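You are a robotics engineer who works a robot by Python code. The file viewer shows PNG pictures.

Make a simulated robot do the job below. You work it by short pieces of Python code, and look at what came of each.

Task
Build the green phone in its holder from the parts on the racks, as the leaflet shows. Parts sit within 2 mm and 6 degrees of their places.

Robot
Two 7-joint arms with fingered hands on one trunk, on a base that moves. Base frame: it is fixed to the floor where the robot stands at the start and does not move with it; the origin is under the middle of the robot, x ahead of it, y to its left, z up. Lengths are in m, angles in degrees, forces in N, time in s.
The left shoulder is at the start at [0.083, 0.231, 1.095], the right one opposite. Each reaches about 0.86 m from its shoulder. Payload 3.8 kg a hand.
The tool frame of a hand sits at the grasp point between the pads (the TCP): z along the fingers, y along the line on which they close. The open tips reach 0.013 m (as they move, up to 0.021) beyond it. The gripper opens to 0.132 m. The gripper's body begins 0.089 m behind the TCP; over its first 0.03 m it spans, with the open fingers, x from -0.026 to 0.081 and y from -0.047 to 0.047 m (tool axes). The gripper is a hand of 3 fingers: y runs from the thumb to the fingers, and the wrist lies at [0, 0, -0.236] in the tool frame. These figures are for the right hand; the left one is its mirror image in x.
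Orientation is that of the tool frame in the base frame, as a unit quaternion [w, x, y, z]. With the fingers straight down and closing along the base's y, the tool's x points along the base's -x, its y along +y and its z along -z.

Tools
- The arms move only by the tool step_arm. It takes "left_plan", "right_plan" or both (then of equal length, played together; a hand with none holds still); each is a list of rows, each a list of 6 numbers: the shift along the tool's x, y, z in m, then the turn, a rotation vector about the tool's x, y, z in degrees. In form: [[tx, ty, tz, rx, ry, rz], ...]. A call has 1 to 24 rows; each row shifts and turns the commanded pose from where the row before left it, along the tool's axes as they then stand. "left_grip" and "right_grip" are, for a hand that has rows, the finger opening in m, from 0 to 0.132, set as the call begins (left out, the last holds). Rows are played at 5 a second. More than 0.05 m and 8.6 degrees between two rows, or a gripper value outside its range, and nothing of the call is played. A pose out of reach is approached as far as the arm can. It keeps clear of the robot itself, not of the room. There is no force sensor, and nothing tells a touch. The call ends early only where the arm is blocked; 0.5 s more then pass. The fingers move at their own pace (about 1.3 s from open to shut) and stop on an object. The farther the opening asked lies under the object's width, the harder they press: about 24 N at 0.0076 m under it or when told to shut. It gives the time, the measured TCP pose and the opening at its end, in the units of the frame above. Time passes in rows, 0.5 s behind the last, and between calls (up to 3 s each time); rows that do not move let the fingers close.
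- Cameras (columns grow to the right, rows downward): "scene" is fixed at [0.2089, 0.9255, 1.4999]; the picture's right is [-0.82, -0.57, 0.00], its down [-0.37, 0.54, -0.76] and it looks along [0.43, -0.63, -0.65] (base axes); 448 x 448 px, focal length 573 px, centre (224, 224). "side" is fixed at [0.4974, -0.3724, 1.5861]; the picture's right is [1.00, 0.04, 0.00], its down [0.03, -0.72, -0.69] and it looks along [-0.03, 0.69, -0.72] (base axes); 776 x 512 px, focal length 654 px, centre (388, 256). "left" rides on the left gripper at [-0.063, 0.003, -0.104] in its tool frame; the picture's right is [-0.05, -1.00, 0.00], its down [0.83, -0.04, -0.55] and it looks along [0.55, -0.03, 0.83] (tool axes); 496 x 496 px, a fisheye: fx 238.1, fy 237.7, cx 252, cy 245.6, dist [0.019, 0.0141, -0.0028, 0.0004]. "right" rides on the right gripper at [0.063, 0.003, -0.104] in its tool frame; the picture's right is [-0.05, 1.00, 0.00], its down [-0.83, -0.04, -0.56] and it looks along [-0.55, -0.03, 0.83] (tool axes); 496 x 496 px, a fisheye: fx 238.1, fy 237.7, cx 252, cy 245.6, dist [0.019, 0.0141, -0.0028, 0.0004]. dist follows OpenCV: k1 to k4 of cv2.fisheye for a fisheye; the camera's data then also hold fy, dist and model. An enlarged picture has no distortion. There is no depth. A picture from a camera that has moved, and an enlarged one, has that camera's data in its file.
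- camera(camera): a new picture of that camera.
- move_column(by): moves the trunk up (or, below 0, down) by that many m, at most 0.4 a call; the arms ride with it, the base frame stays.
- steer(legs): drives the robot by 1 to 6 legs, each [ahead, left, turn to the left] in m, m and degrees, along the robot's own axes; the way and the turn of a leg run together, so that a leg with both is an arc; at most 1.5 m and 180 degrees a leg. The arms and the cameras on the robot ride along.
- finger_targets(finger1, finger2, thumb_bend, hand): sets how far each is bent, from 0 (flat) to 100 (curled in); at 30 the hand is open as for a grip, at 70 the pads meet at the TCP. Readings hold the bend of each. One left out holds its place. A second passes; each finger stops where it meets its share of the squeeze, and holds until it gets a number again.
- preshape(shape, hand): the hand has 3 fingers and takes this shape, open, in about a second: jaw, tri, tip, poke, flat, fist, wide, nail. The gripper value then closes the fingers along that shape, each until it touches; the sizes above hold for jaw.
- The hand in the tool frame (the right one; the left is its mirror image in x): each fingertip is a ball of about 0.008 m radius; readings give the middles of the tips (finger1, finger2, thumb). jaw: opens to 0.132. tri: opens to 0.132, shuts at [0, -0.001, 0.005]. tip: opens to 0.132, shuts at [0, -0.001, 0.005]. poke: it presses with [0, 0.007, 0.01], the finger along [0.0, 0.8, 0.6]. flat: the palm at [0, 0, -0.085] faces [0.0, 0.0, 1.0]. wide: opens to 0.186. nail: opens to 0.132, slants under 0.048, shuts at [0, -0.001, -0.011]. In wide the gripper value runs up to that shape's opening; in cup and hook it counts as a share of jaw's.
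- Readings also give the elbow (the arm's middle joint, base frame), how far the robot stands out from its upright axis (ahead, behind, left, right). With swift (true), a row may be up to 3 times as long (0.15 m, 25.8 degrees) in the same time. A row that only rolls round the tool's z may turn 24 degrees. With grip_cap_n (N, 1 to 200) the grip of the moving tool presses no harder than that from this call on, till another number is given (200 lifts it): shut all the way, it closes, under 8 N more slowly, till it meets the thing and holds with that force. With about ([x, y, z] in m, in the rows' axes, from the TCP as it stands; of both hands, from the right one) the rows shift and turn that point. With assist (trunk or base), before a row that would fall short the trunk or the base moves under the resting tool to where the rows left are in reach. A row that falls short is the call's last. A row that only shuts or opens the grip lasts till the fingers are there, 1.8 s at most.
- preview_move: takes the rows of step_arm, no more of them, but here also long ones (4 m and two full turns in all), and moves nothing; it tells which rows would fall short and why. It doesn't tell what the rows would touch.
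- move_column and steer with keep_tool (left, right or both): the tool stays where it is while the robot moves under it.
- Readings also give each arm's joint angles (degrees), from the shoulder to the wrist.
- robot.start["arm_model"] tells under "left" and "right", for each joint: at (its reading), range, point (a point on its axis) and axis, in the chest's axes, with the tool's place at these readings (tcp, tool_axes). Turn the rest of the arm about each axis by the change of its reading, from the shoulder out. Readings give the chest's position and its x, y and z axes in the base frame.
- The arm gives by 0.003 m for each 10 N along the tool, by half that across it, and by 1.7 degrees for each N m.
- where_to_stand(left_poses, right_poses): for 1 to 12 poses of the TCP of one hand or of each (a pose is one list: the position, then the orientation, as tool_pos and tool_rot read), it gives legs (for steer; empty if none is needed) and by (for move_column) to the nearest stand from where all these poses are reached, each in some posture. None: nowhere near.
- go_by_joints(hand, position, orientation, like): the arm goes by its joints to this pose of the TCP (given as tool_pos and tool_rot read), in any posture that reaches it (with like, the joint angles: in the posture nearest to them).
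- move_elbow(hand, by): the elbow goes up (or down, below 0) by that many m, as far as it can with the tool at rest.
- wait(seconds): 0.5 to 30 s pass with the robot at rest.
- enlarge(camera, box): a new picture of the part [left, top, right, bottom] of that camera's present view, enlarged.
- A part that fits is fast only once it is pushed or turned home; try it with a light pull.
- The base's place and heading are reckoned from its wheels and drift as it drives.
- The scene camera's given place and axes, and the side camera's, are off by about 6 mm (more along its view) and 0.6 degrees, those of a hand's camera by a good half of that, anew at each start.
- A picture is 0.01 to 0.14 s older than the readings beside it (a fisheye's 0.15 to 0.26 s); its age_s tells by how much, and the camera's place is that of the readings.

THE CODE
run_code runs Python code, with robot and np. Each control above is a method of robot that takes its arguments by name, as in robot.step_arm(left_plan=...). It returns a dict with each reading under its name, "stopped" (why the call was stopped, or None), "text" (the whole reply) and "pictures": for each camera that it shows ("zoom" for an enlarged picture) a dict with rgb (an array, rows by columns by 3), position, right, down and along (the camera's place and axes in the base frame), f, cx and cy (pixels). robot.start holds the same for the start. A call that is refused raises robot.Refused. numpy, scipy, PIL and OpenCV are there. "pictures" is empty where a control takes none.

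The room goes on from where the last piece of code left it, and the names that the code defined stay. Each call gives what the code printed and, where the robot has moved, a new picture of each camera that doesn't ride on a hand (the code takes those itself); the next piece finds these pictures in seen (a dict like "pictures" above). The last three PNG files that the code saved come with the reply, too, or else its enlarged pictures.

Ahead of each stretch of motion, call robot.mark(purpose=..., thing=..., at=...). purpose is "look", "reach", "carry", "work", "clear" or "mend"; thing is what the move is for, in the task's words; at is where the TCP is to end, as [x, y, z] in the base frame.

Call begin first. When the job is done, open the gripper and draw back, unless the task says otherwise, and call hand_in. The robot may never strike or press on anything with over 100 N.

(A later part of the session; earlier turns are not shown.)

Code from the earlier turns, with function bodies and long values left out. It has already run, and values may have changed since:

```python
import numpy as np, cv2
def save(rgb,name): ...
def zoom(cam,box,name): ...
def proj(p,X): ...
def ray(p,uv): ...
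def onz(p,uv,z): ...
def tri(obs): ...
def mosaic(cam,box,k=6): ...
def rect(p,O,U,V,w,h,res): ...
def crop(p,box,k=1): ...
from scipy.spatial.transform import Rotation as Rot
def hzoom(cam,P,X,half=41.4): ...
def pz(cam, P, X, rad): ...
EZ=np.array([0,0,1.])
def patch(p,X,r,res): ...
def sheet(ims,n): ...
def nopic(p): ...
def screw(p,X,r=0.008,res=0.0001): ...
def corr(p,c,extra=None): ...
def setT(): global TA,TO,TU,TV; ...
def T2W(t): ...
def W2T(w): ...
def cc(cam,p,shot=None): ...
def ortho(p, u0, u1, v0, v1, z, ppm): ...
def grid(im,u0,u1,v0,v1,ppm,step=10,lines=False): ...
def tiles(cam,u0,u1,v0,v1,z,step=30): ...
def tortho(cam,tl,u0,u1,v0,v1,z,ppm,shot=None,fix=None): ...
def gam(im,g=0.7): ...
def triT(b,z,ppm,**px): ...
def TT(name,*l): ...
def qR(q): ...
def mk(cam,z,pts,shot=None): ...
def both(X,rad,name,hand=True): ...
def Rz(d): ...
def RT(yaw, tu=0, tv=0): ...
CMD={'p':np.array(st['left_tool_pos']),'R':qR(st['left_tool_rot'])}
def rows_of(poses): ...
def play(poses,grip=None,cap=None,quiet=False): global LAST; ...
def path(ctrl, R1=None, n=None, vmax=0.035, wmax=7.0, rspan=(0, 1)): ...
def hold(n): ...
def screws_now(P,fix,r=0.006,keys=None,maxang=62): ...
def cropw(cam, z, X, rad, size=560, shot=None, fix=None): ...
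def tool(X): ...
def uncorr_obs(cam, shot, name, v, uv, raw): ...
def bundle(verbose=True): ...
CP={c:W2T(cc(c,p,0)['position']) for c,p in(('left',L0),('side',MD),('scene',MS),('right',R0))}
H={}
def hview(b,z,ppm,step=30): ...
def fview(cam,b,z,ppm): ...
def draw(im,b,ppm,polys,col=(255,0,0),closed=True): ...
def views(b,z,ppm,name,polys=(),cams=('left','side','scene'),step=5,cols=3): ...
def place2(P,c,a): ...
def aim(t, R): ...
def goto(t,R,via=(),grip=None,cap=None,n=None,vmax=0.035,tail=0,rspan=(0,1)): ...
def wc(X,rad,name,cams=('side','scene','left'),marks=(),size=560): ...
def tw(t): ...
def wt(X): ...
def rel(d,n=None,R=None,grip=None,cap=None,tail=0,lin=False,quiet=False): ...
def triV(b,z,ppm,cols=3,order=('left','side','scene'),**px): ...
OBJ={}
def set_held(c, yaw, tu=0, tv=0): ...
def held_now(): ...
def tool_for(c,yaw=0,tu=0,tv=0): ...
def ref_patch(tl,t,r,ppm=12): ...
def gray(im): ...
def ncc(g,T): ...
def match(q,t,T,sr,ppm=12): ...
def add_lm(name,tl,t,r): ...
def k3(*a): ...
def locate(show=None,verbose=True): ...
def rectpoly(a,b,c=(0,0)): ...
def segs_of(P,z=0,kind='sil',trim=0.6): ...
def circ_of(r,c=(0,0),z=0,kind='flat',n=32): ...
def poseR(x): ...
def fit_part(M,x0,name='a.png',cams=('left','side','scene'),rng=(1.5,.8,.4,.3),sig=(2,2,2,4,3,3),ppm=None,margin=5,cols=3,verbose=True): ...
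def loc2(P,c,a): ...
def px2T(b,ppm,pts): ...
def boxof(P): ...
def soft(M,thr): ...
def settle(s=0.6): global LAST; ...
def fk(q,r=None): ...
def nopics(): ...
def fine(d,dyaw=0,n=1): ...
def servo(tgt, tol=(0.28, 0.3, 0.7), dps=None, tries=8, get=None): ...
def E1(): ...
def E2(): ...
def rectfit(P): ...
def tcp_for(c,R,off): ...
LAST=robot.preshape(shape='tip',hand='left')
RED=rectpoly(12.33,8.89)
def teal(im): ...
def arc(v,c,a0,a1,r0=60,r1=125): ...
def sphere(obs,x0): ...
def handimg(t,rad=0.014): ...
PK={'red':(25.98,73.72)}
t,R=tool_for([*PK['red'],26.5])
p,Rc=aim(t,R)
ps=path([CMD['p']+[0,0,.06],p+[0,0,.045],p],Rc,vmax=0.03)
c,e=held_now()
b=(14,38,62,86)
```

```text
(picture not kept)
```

```python
def tilt_to(tgt,zc=0,gain=1.):
    # shift the held part sideways by turning the hand about the TCP (the TCP itself only lands on a 1 mm grid)
    c,e=held_now();cm=W2T(H['p']+H['R']@OBJ['c']-H['R']@OBJ['R']@[0,0,zc*1e-3]);L=W2T(H['p'])[2]-cm[2];d=(np.asarray(tgt)[:2]-cm[:2])*gain
    w=(d[1]*TU-d[0]*TV)/L;p0_=H['p'].copy();print('tilt',np.degrees([d[1]/L,-d[0]/L]).round(2))
    play([(CMD['p'].copy(),Rot.from_rotvec(w*s).as_matrix()@CMD['R']) for s in(.5,1)],quiet=True);settle(.7);locate(verbose=False)
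    c,e=held_now();cm=W2T(H['p']+H['R']@OBJ['c']-H['R']@OBJ['R']@[0,0,zc*1e-3]);print('TCP moved',(W2T(H['p'])-W2T(p0_)).round(2),'held',c.round(2),e.round(2),'mid',cm.round(2),'n',H['n'])
tilt_to(PK['red'],zc=1.9,gain=.9);c,e=held_now()
b=(14,38,62,86);ims=views(b,c[2],22,'a.png',[place2(RED,c,e[0])],step=2)
```

```text
tilt [ 0.01 -2.75]
t 55.2 read-cmd [-0.3 -1.4  1.1] w 0.0
TCP moved [-0.14 -0.43  1.01] held [25.69 73.26 23.08] [-0.   -0.21 -2.76] mid [25.78 73.25 21.18] n 8
at 55 s; pictures: scene, side, a.png
```

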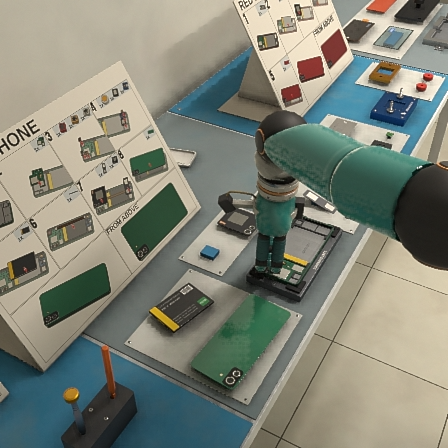

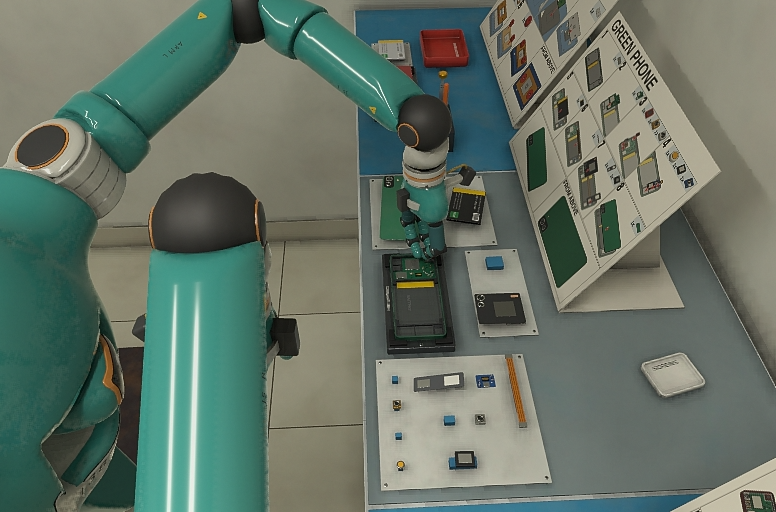

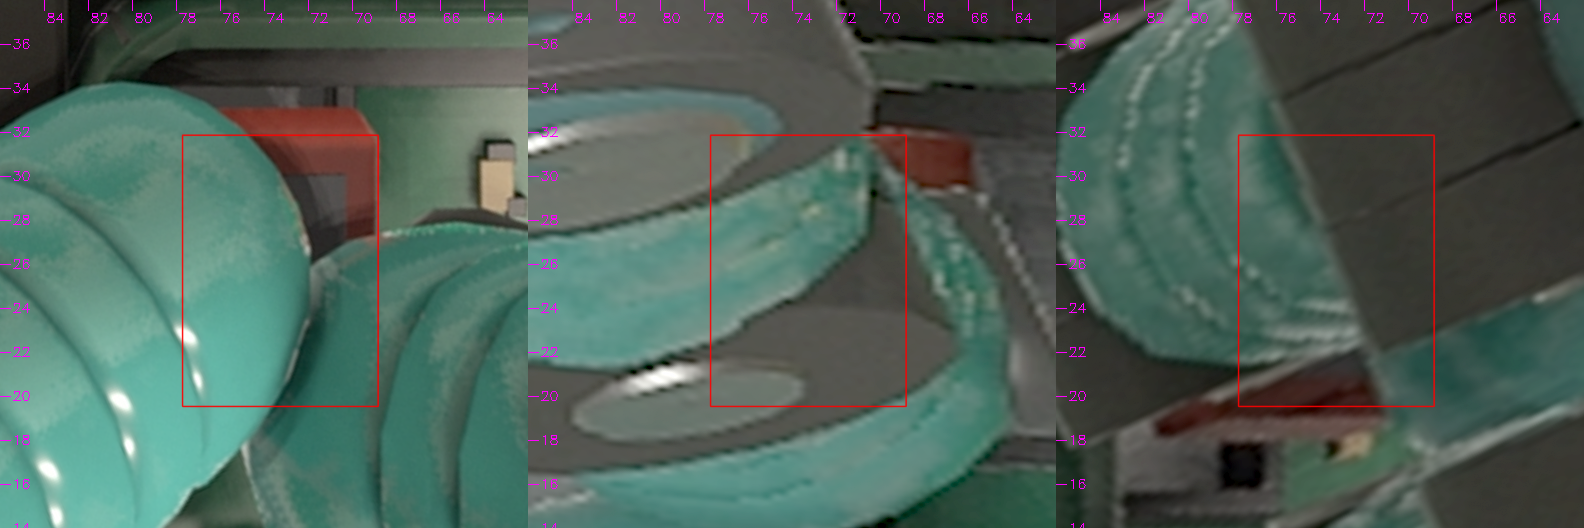

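```python
CMD_z=CMD['p'].copy()
def tilt_to(tgt,zc=0,gain=1.,dz=0):
    c,e=held_now();cm=W2T(H['p']+H['R']@OBJ['c']-H['R']@OBJ['R']@[0,0,zc*1e-3]);L=W2T(H['p'])[2]-cm[2];d=(np.asarray(tgt)[:2]-cm[:2])*gain
    w=(d[1]*TU-d[0]*TV)/L;p0_=H['p'].copy();print('tilt',np.degrees([d[1]/L,-d[0]/L]).round(2))
    play([(CMD['p']+EZ*dz*s*1e-3,Rot.from_rotvec(w*s).as_matrix()@CMD['R']) for s in(.5,1)],quiet=True);settle(.7);locate(verbose=False)
    c,e=held_now();cm=W2T(H['p']+H['R']@OBJ['c']-H['R']@OBJ['R']@[0,0,zc*1e-3]);print('TCP moved',(W2T(H['p'])-W2T(p0_)).round(2),'dp',H['dp'].round(2),'held',c.round(2),e.round(2),'mid',cm.round(2),'n',H['n'])
tilt_to([25.8,73.72],zc=1.9,gain=.8,dz=-.6);c,e=held_now()
b=(14,38,62,86);ims=views(b,c[2],22,'a.png',[place2(RED,c,e[0])],step=2)
```

```text
tilt [ 1.67 -0.06]
t 56.6 read-cmd [0.  0.2 0. ] w 0.0
TCP moved [-0.08  0.43 -1.34] dp [-1.35  0.66 -1.59] held [25.62 74.   21.75] [-0.09  1.4  -2.8 ] mid [25.72 74.04 19.85] n 8
at 57 s; pictures: scene, side, a.png
```

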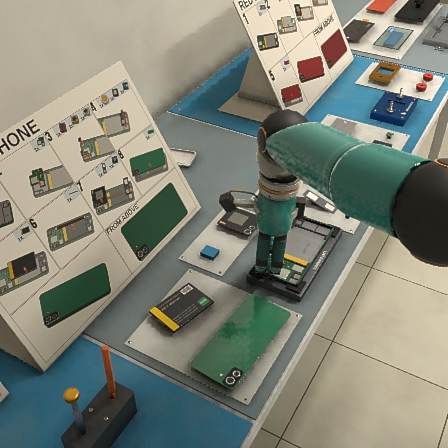

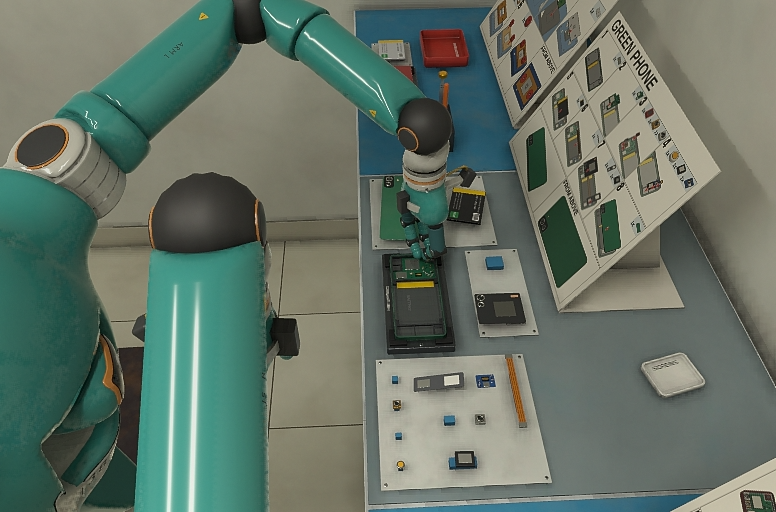

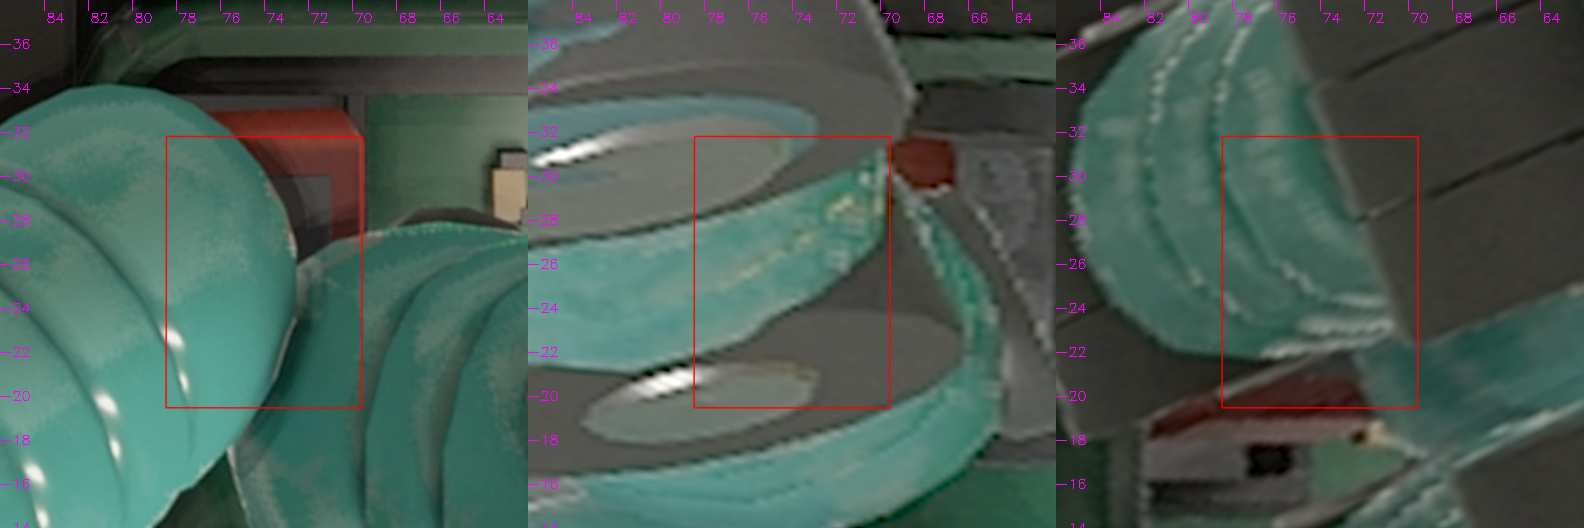

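```python
tilt_to([25.8,73.72],zc=1.9,gain=1);c,e=held_now()
cm=W2T(H['p']+H['R']@OBJ['c']-H['R']@OBJ['R']@[0,0,1.9e-3]);off=cm[:2]-PK['red'];print(off)
if abs(off).max()<.3:
    robot.mark(purpose='clear',thing='red earpiece',at=[float(a) for a in H['p']])
    play(hold(1),grip=0.010);settle(.5);locate()
    ims=views(b,16.15,22,'a.png',[place2(RED,PK['red'],0)],step=2)
else:nopics()
```

```text
tilt [-1.44 -0.37]
t 57.9 read-cmd [0.3 0.  0. ] w 0.0
TCP moved [ 0.3  -0.16  0.08] dp [-1.05  0.5  -1.51] held [26.05 73.61 21.9 ] [-0.02  0.23 -3.45] mid [26.16 73.62 20.01] n 7
[ 0.1845 -0.0978]
t 59.0 n 1 cmdT [19.9 73.3 34.3] err [ 0.4 -0.2  0.2] [-0.03 -0.24  0.16] w 0.0093 stopped None
t 59.5 read-cmd [-0.3  0.1  2.7] w 0.0093
loc 9/10 M+- M-+ H+ uc0 uc1 uc2 uc3 bt0 bt1 rms 0.3 ex [-0.6 -0.9  1.6] [ 0.01 -0.11  0.11] TCP [18.9  73.52 33.28] -cmd [-1.    0.23 -1.02] [ 0.05 -0.39  0.29]
at 60 s; pictures: scene, side, a.png
```

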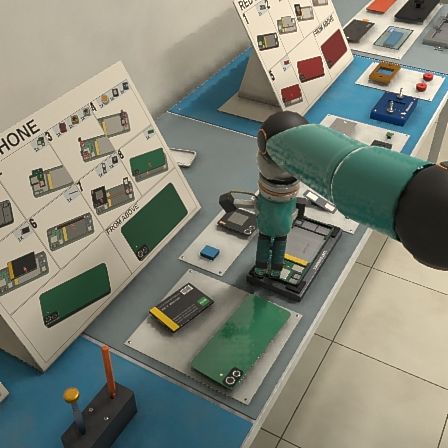

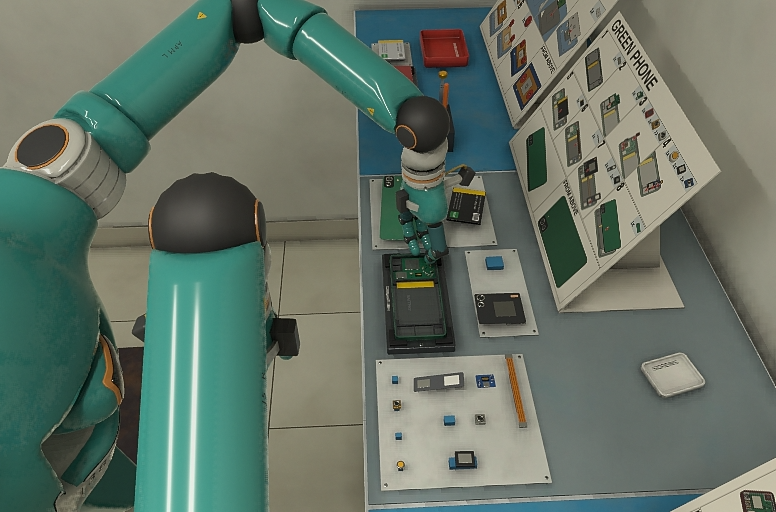

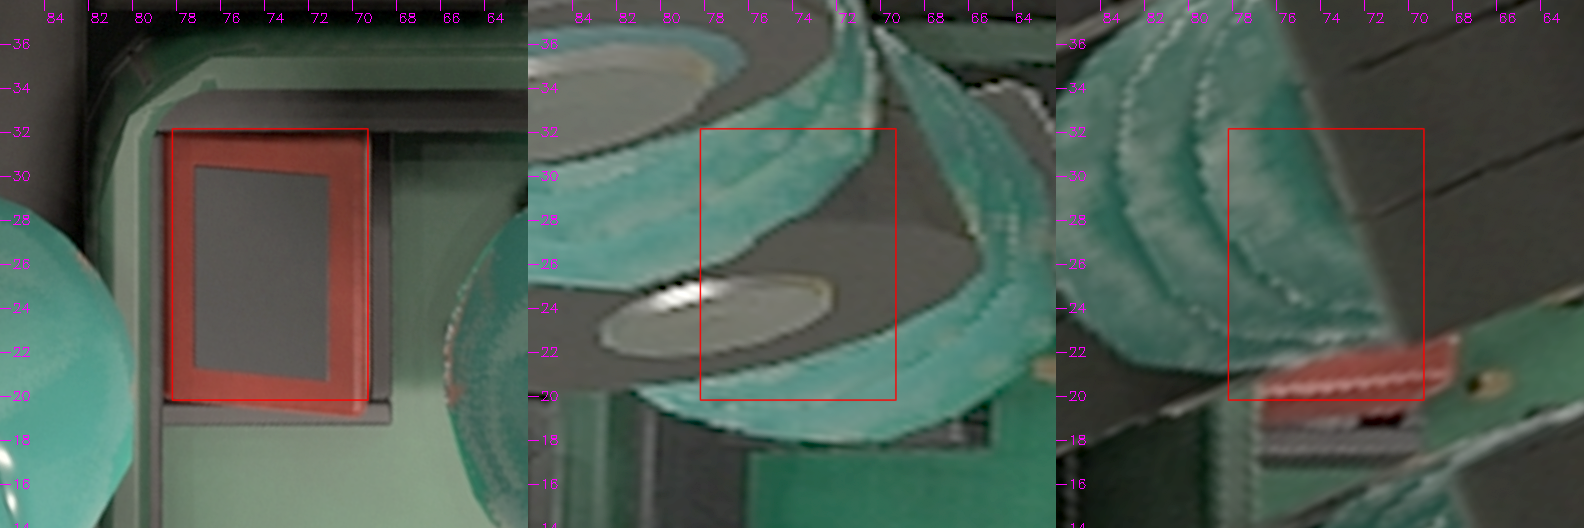

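```python
MRED=np.vstack([segs_of(RED,trim=.8),segs_of(rectpoly(9.3,6.1),0,'flat')])
x=fit_part(MRED,np.r_[26,74.2,17.3,0,-15,0],cams=('left','scene'),sig=(1,1,1,4,8,3),rng=(.8,.5,.3))
oa=wc(T2W([26,73,17]),0.014,'b.png');print(LAST['left_fingertips'],W2T(tw([0,-13,4])))
```

```text
fit [ 26.14  74.41  17.67   0.04 -15.31  -1.01] ['left 40/41', 'scene 8/11']
[[-0.0125, 0.0132, 0.0053], [0.0113, 0.0126, 0.0043], [-0.0004, -0.0139, 0.0039]] [24.3163 61.6203 29.5354]
at 60 s; pictures: a.png, b.png
```

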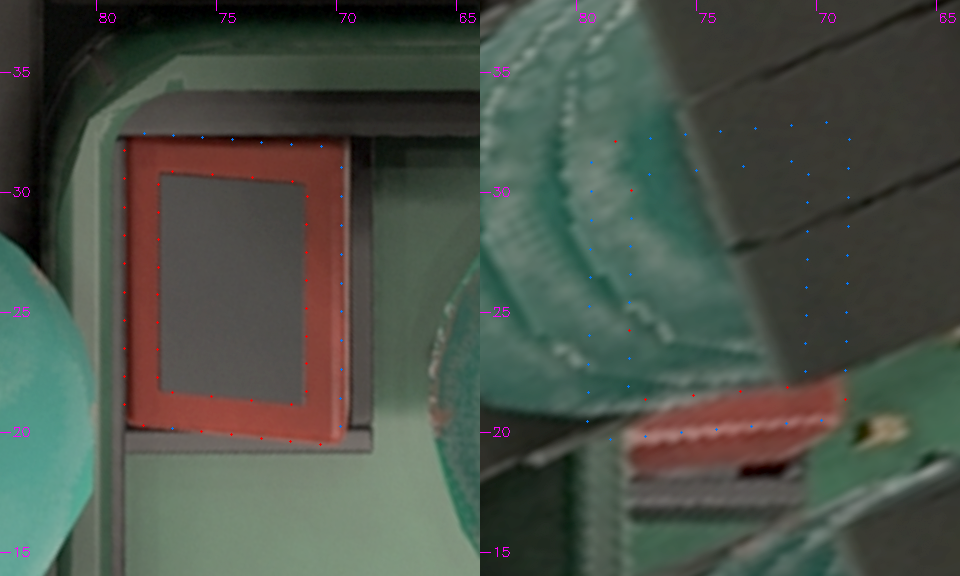

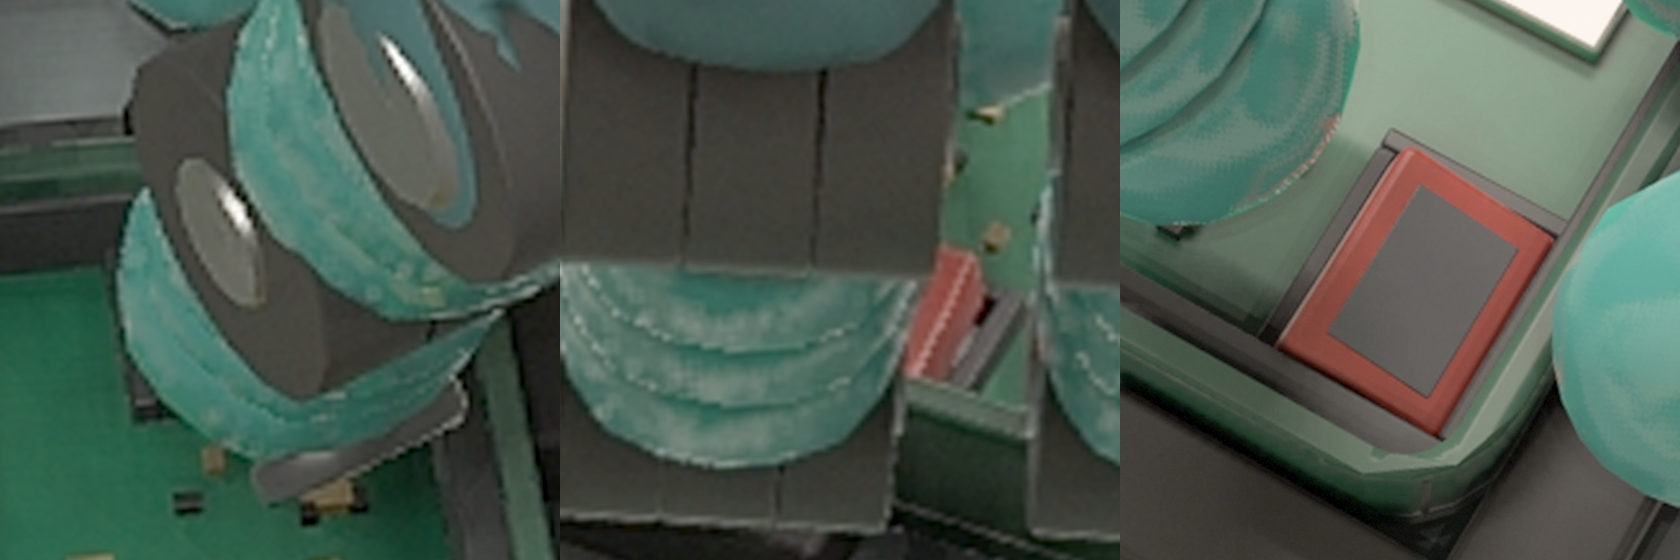

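```python
for uv in((268,503),(468,418)):print(wt(onz(oa['side'],uv,tw([0,-15,13.8])[2])))
robot.mark(purpose='work',thing='red earpiece',at=[float(a) for a in T2W([17,93,30])])
OBJ.clear();Rp=RT(23.6);H['dp']=np.array([-1.,.4,-1.6]);H['dr']=np.array([.05,-.1,.3])
t=tcp_for([26,72.3,22.5],Rp,[0,-23,13.8]);p,Rc=aim(t,Rp)
ps=path([CMD['p']+[0,0,.008],p+[0,0,.004],p],Rc,n=6);play(ps,grip=0.024);settle(.5);print(LAST['left_fingertips']);locate()
oa=wc(T2W([26,72,20]),0.014,'b.png',marks=[tw([-5,-23,13.8]),tw([5,-23,13.8])])
```

```text
[  4.3 -18.1  13.6]
[ -7.2 -18.2  14.3]
t 61.2 n 6 cmdT [17.8 93.  37.9] err [0.7 0.2 1.1] [0.14 0.04 0.27] w 0.0229 stopped None
t 61.7 read-cmd [0.7 0.4 1.1] w 0.0229
[[-0.0117, 0.0198, 0.0041], [0.0117, 0.02, 0.0058], [0.0003, -0.0212, 0.0042]]
loc 13/13 B+- M+- H+ blk0 uc0 uc1 uc2 uc3 bt0 bt1 bt2 bc0 bc1 rms 0.5 ex [-0.7  1.1  1.5] [ 0.   -0.08  0.06] TCP [17.91 94.44 36.06] -cmd [ 0.12  1.46 -1.84] [ 0.18 -0.1   0.25]
at 62 s; pictures: scene, side, b.png
```

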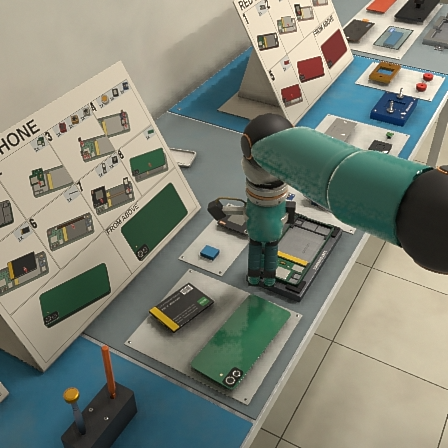

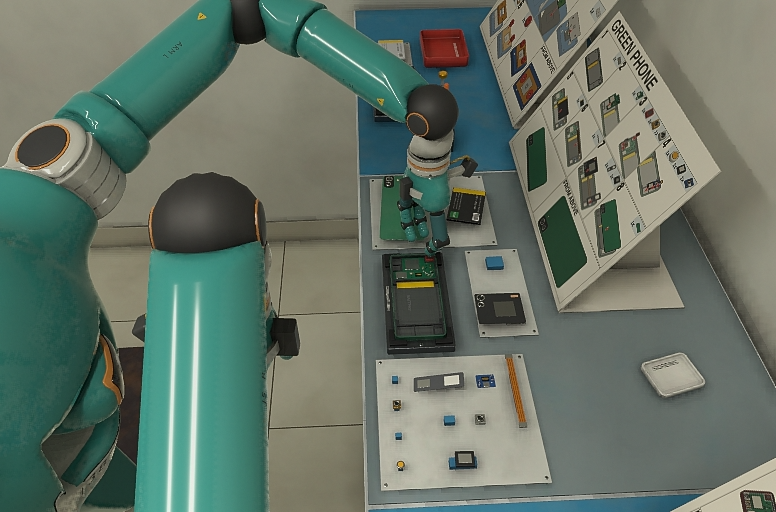

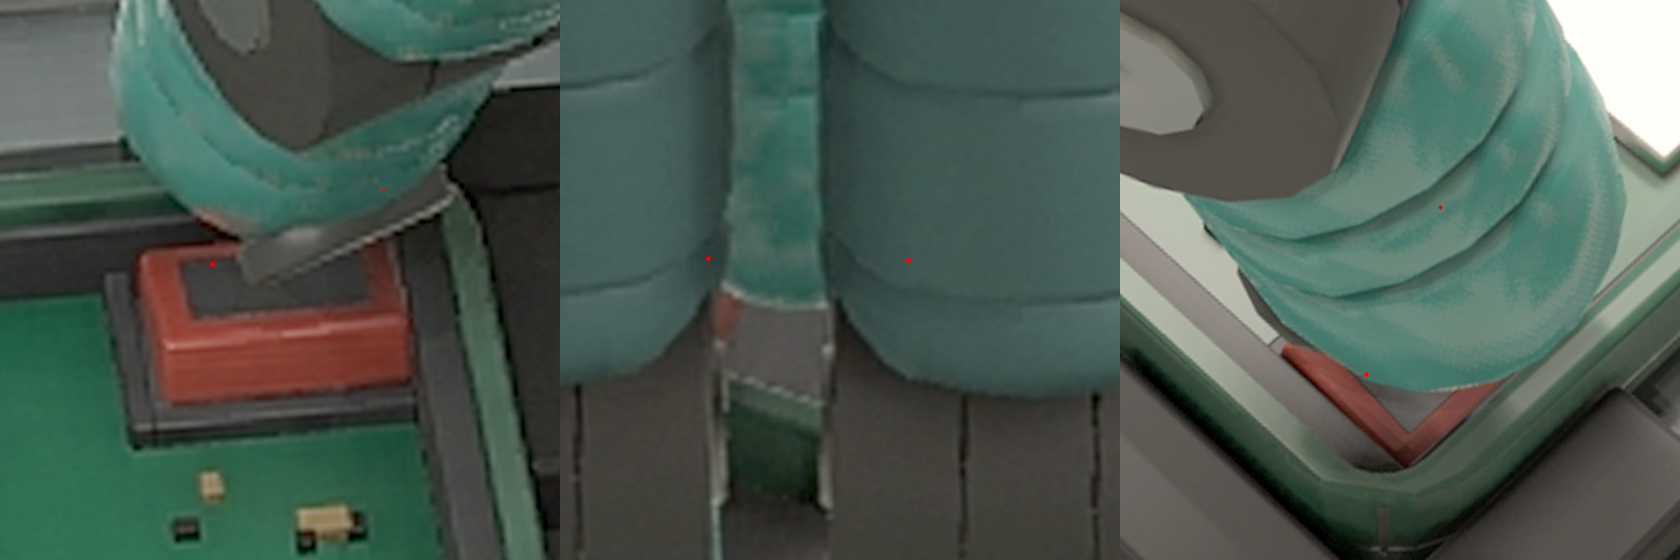

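```python
def steps(ds,grip=None,cap=None,quiet=False):
    p=CMD['p'].copy();ps=[]
    for d in ds:p=p+(d[0]*TU+d[1]*TV+d[2]*EZ)*1e-3;ps.append((p,CMD['R']))
    return play(ps,grip=grip,cap=cap,quiet=quiet)
steps([(-1.2,-1.4,-1.8),(0,0,-1.2),(0,.4,-1.2),(0,.4,-1.2),(0,0,-1.2),(0,0,-1.5)]);settle(.5);locate();print(LAST['left_fingertips'])
oa=wc(T2W([26,72,18]),0.014,'b.png')
```

```text
t 63.3 n 6 cmdT [16.6 92.4 29.8] err [ 1.6 -1.1  4.1] [-0.27 -0.18  0.16] w 0.0245 stopped None
t 63.8 read-cmd [ 1.6 -1.   4.3] w 0.0242
loc 10/10 M+- H+ blk0 uc0 uc1 uc2 uc3 bt0 bt1 bc1 rms 0.6 ex [-1.3  0.2  1.5] [ 0.03 -0.1   0.11] TCP [16.84 92.21 31.14] -cmd [ 0.25 -0.16  1.34] [-0.17 -0.27  0.15]
[[-0.0117, 0.0198, 0.0041], [0.0117, 0.02, 0.0058], [0.0002, -0.0203, 0.0039]]
at 64 s; pictures: scene, side, b.png
```

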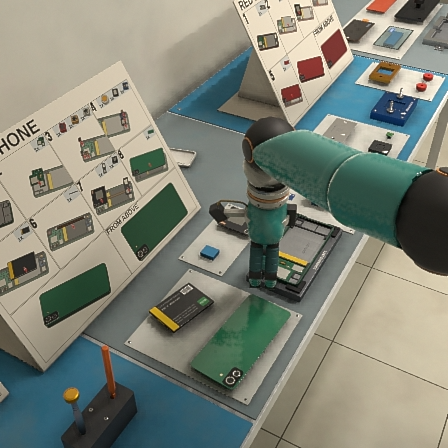

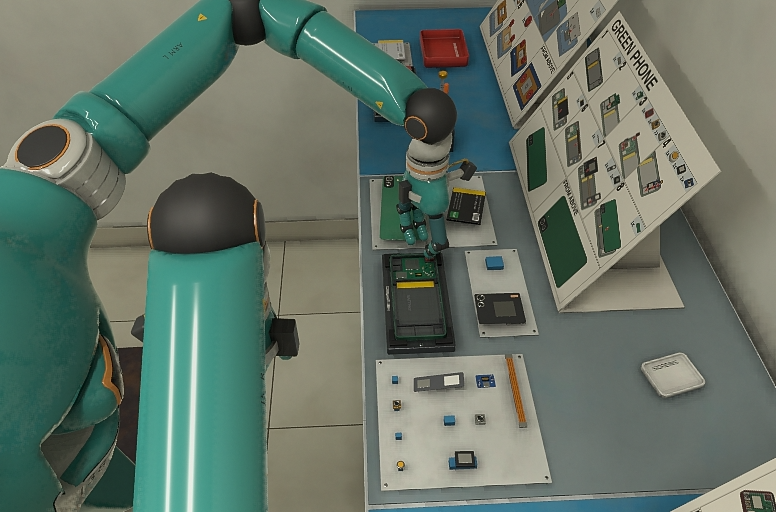

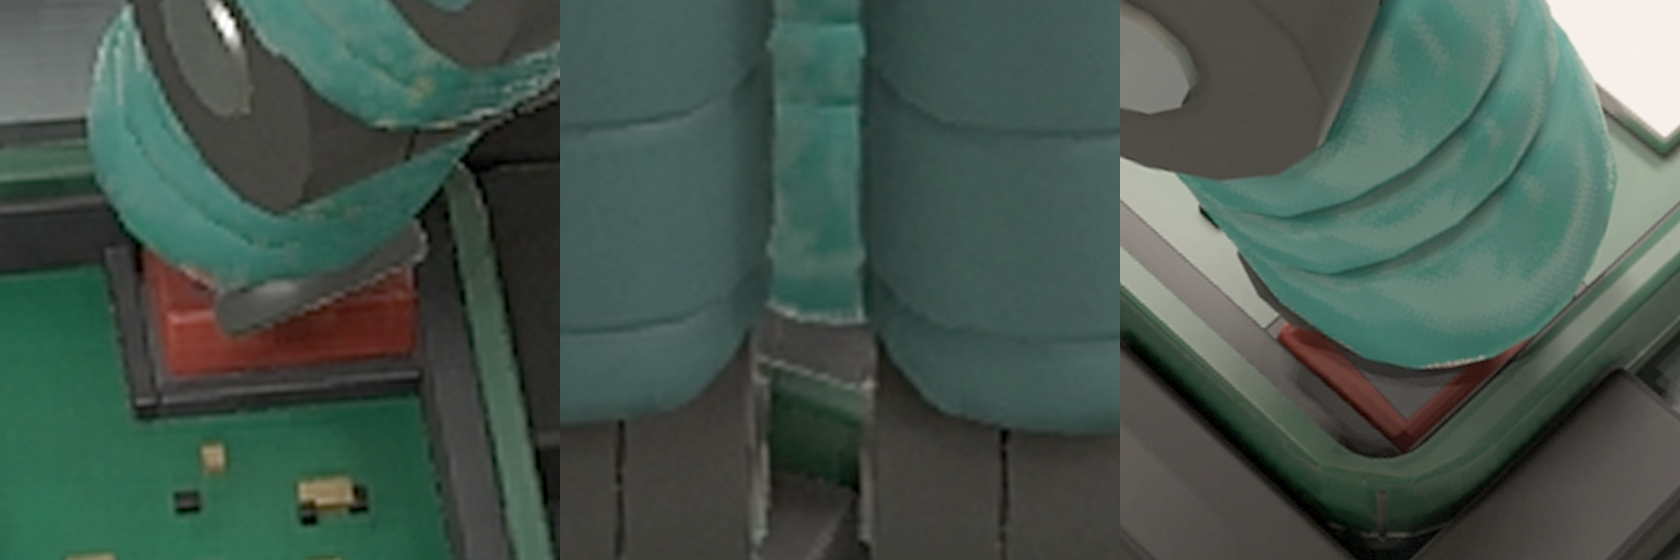

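```python
robot.mark(purpose='mend',thing='red earpiece',at=[float(a) for a in T2W([18,85,29])])
H['dp']=np.array([-.4,.8,-1.7]);H['dr']=np.array([.1,-.1,.27])
t=tcp_for([26,62.8,28.8],Rp,[0,-21,0]);p,Rc=aim(t,Rp)
ps=path([CMD['p']+[0,0,.012],p+[0,0,.012],p],Rc,n=6);play(ps);settle(.5);locate();print('thumb',W2T(tw([0,-21,2.7])))
oa=wc(T2W([26,68,18]),0.014,'b.png')
```

```text
t 65.3 n 6 cmdT [18.  81.2 30.5] err [0.8 0.5 0.9] [ 0.22 -0.06  0.24] w 0.0246 stopped None
t 65.8 read-cmd [0.8 0.7 0.8] w 0.0248
loc 9/9 M+- H+ blk0 uc0 uc1 uc2 uc3 bt0 bt1 rms 0.7 ex [-0.8 -0.2  2. ] [-0.   -0.1   0.09] TCP [17.14 82.02 28.86] -cmd [-0.85  0.78 -1.64] [ 0.22 -0.14  0.2 ]
thumb [25.5241 62.7706 26.1213]
at 66 s; pictures: scene, side, b.png
```

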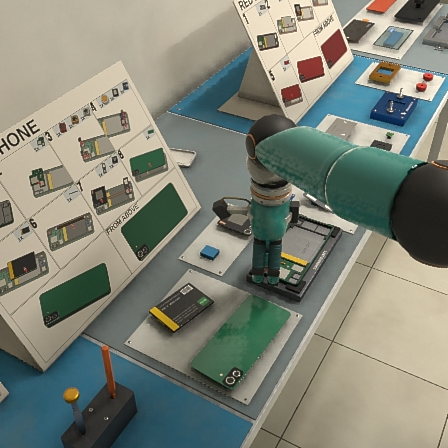

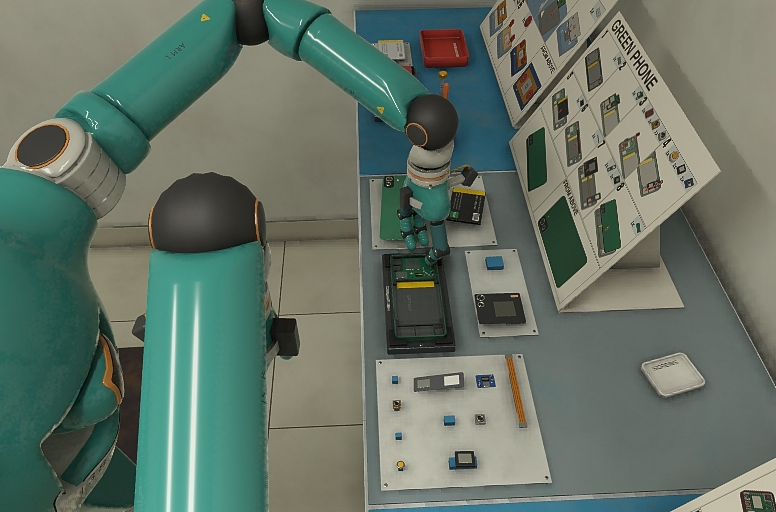

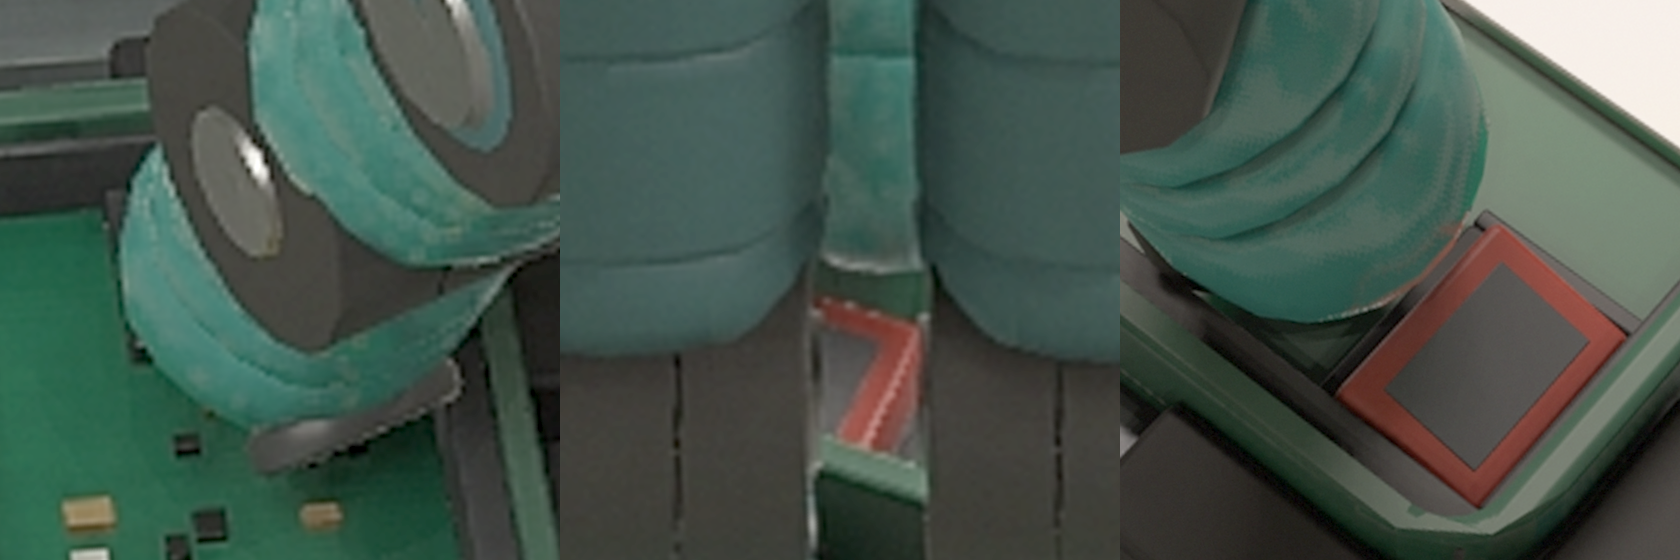

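```python
steps([(0,1.5,0),(0,1.2,0),(0,1,0),(0,.8,0)]);settle(.5);locate();print('thumb',W2T(tw([0,-21,2.7])),LAST['left_fingertips'])
oa=wc(T2W([26,72,18]),0.014,'b.png')
x=fit_part(MRED,np.r_[26,74.2,17,0,-8,0],cams=('left','scene'),sig=(1,1,1,4,12,3),rng=(.8,.5,.3))
```

```text
t 67.0 n 4 cmdT [18.  85.7 30.5] err [ 0.4 -0.8  0.3] [ 0.02  0.24 -0.01] w 0.0259 stopped None
t 67.5 read-cmd [1.5 0.1 1.2] w 0.0233
loc 9/9 M+- H+ blk0 uc0 uc1 uc2 uc3 bt0 bt1 rms 0.8 ex [-0.9 -0.7  2.7] [-0.1   0.01  0.03] TCP [17.22 86.38 28.76] -cmd [-0.77  0.63 -1.74] [ 0.08  0.01 -0.06]
thumb [25.5144 67.0831 26.0495] [[-0.0117, 0.0198, 0.0041], [0.0117, 0.02, 0.0058], [0.0001, -0.021, 0.0046]]
fit [26.24 73.88 16.32 -0.68 -6.12  0.93] ['left 28/36', 'scene 6/14']
at 68 s; pictures: scene, side, b.png, a.png
```

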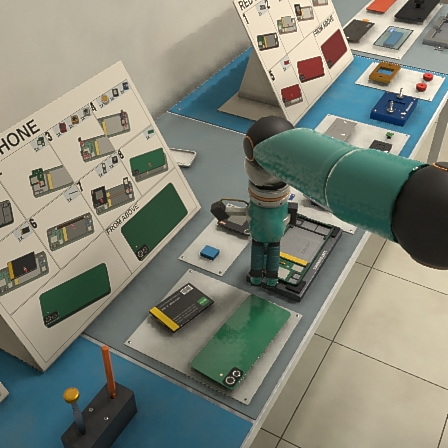

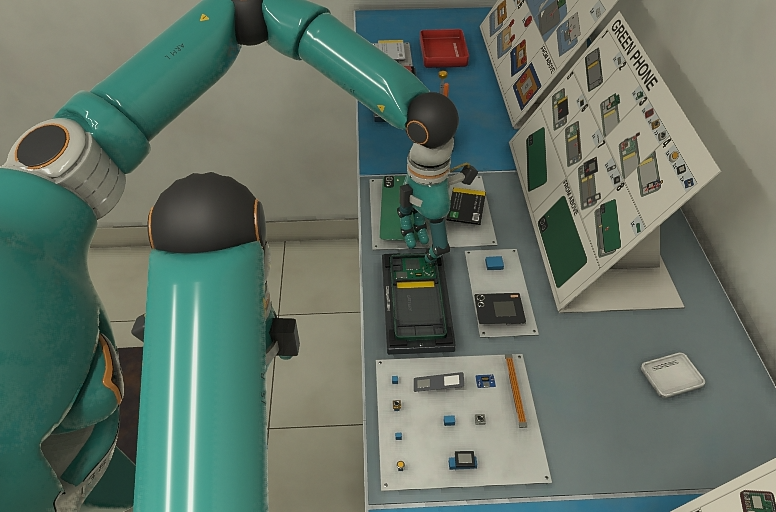

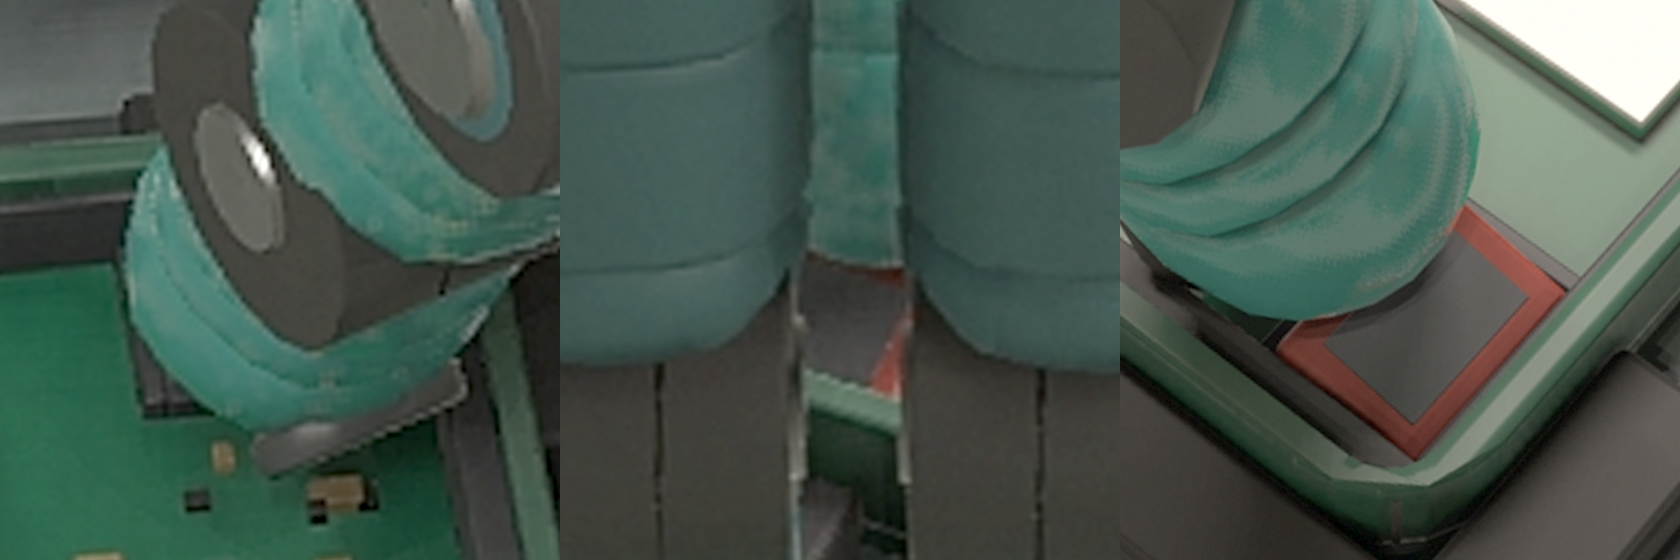

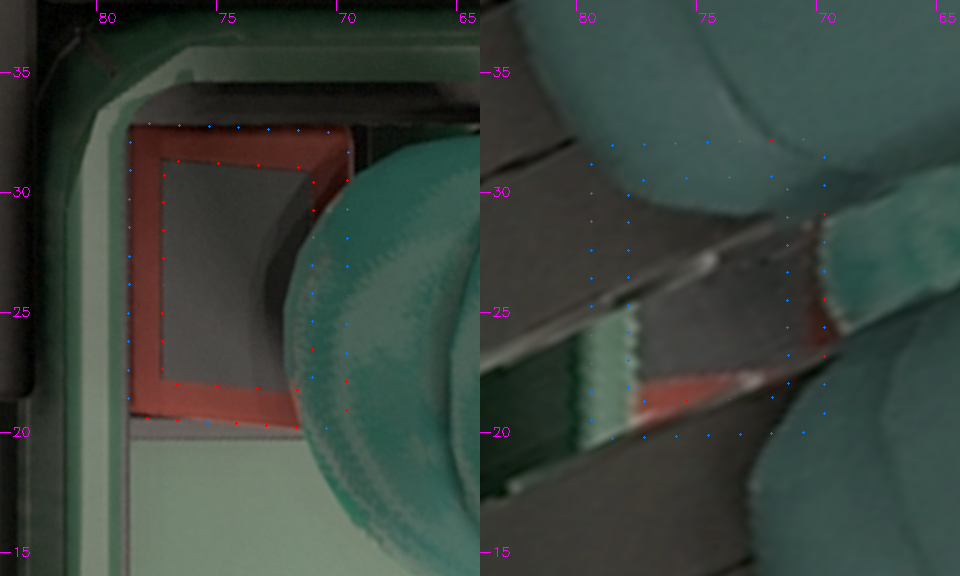

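```python
steps([(0,.5,-.5),(0,.8,-.4),(0,.8,0)]);settle(.5);locate();print('thumb',W2T(tw([0,-21,2.7])),LAST['left_fingertips'])
oa=wc(T2W([26,72,18]),0.014,'b.png')
b=(14,38,62,86);ims=views(b,16.3,22,'a.png',[place2(RED,PK['red'],0)],step=2,cams=('left','scene'))
```

```text
t 68.4 n 3 cmdT [18.  87.8 29.6] err [ 0.2 -0.7  0.9] [-0.06  0.1  -0.01] w 0.0253 stopped None
t 68.9 read-cmd [ 0.2 -0.7  0.9] w 0.0253
loc 9/9 M+- H+ blk0 uc0 uc1 uc2 uc3 bt0 bt1 rms 0.8 ex [-1.  -0.7  2. ] [-0.04 -0.1   0.01] TCP [17.22 88.23 28.81] -cmd [-0.77  0.38 -0.79] [-0.   -0.06 -0.1 ]
thumb [25.5035 68.9258 26.1401] [[-0.0117, 0.0198, 0.0041], [0.0117, 0.02, 0.0058], [-0.0003, -0.0221, 0.0036]]
at 69 s; pictures: scene, side, b.png, a.png
```

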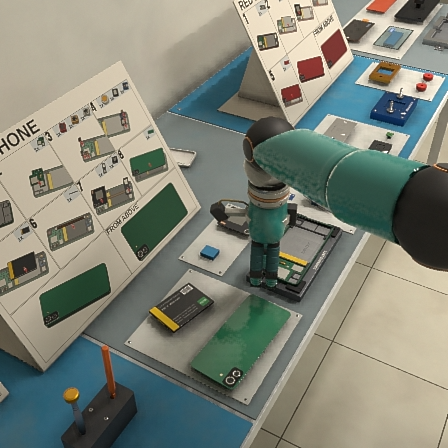

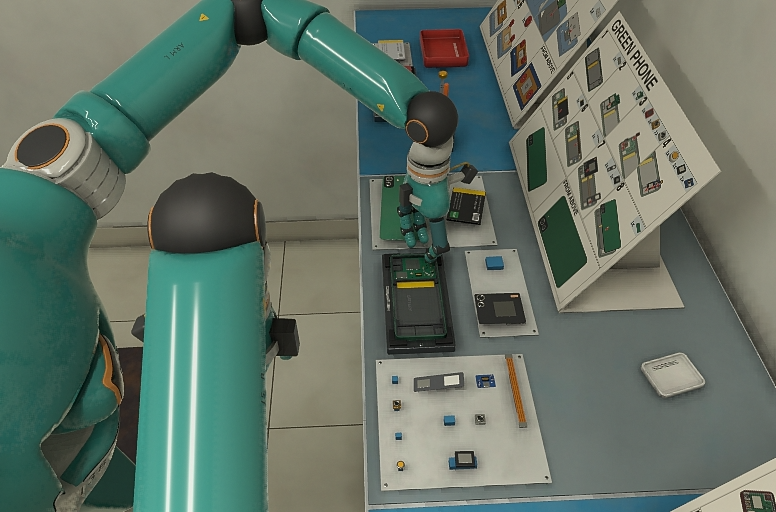

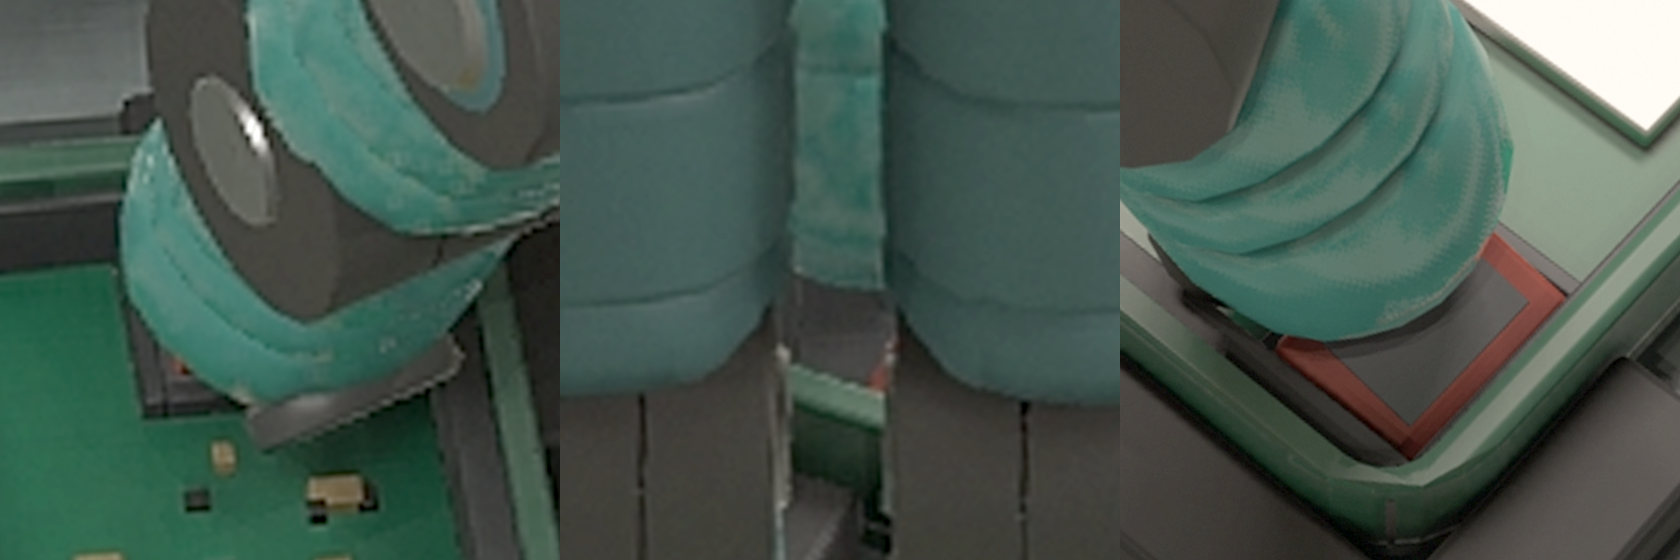

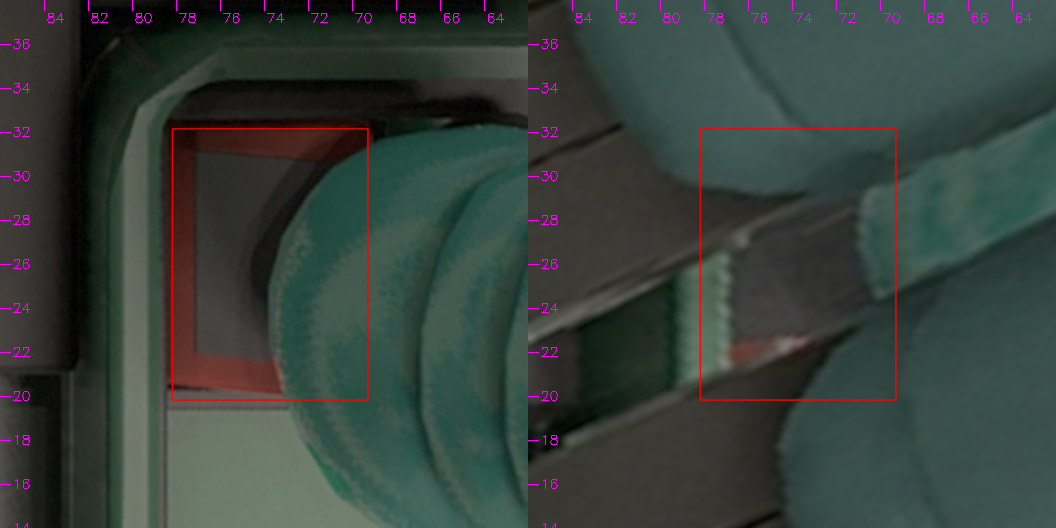

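```python
steps([(0,0,-1.2),(0,.2,-1.2),(0,.2,-1.2),(0,0,-.8)]);settle(.5);locate();print('thumb',W2T(tw([0,-21,2.7])),LAST['left_fingertips'])
oa=wc(T2W([26,72,18]),0.014,'b.png')
b=(14,38,62,86);ims=views(b,16.3,22,'a.png',[place2(RED,PK['red'],0)],step=2,cams=('left','scene'))
```

```text
t 70.1 n 4 cmdT [18.  88.2 25.2] err [ 2.1 -2.9  6.4] [-0.34 -0.2  -0.12] w 0.0224 stopped None
t 70.6 read-cmd [ 1.  -1.9  4.9] w 0.0246
loc 9/9 M+- H+ blk0 uc0 uc1 uc2 uc3 bt0 bt1 rms 0.7 ex [-0.1  0.2  0.9] [-0.01  0.02  0.11] TCP [17.78 86.5  28.1 ] -cmd [-0.21 -1.74  2.9 ] [-0.31 -0.24 -0.17]
thumb [26.0495 67.1766 25.554 ] [[-0.0117, 0.0198, 0.0041], [0.0117, 0.02, 0.0058], [-0.0001, -0.0197, 0.0037]]
at 71 s; pictures: scene, side, b.png, a.png
```

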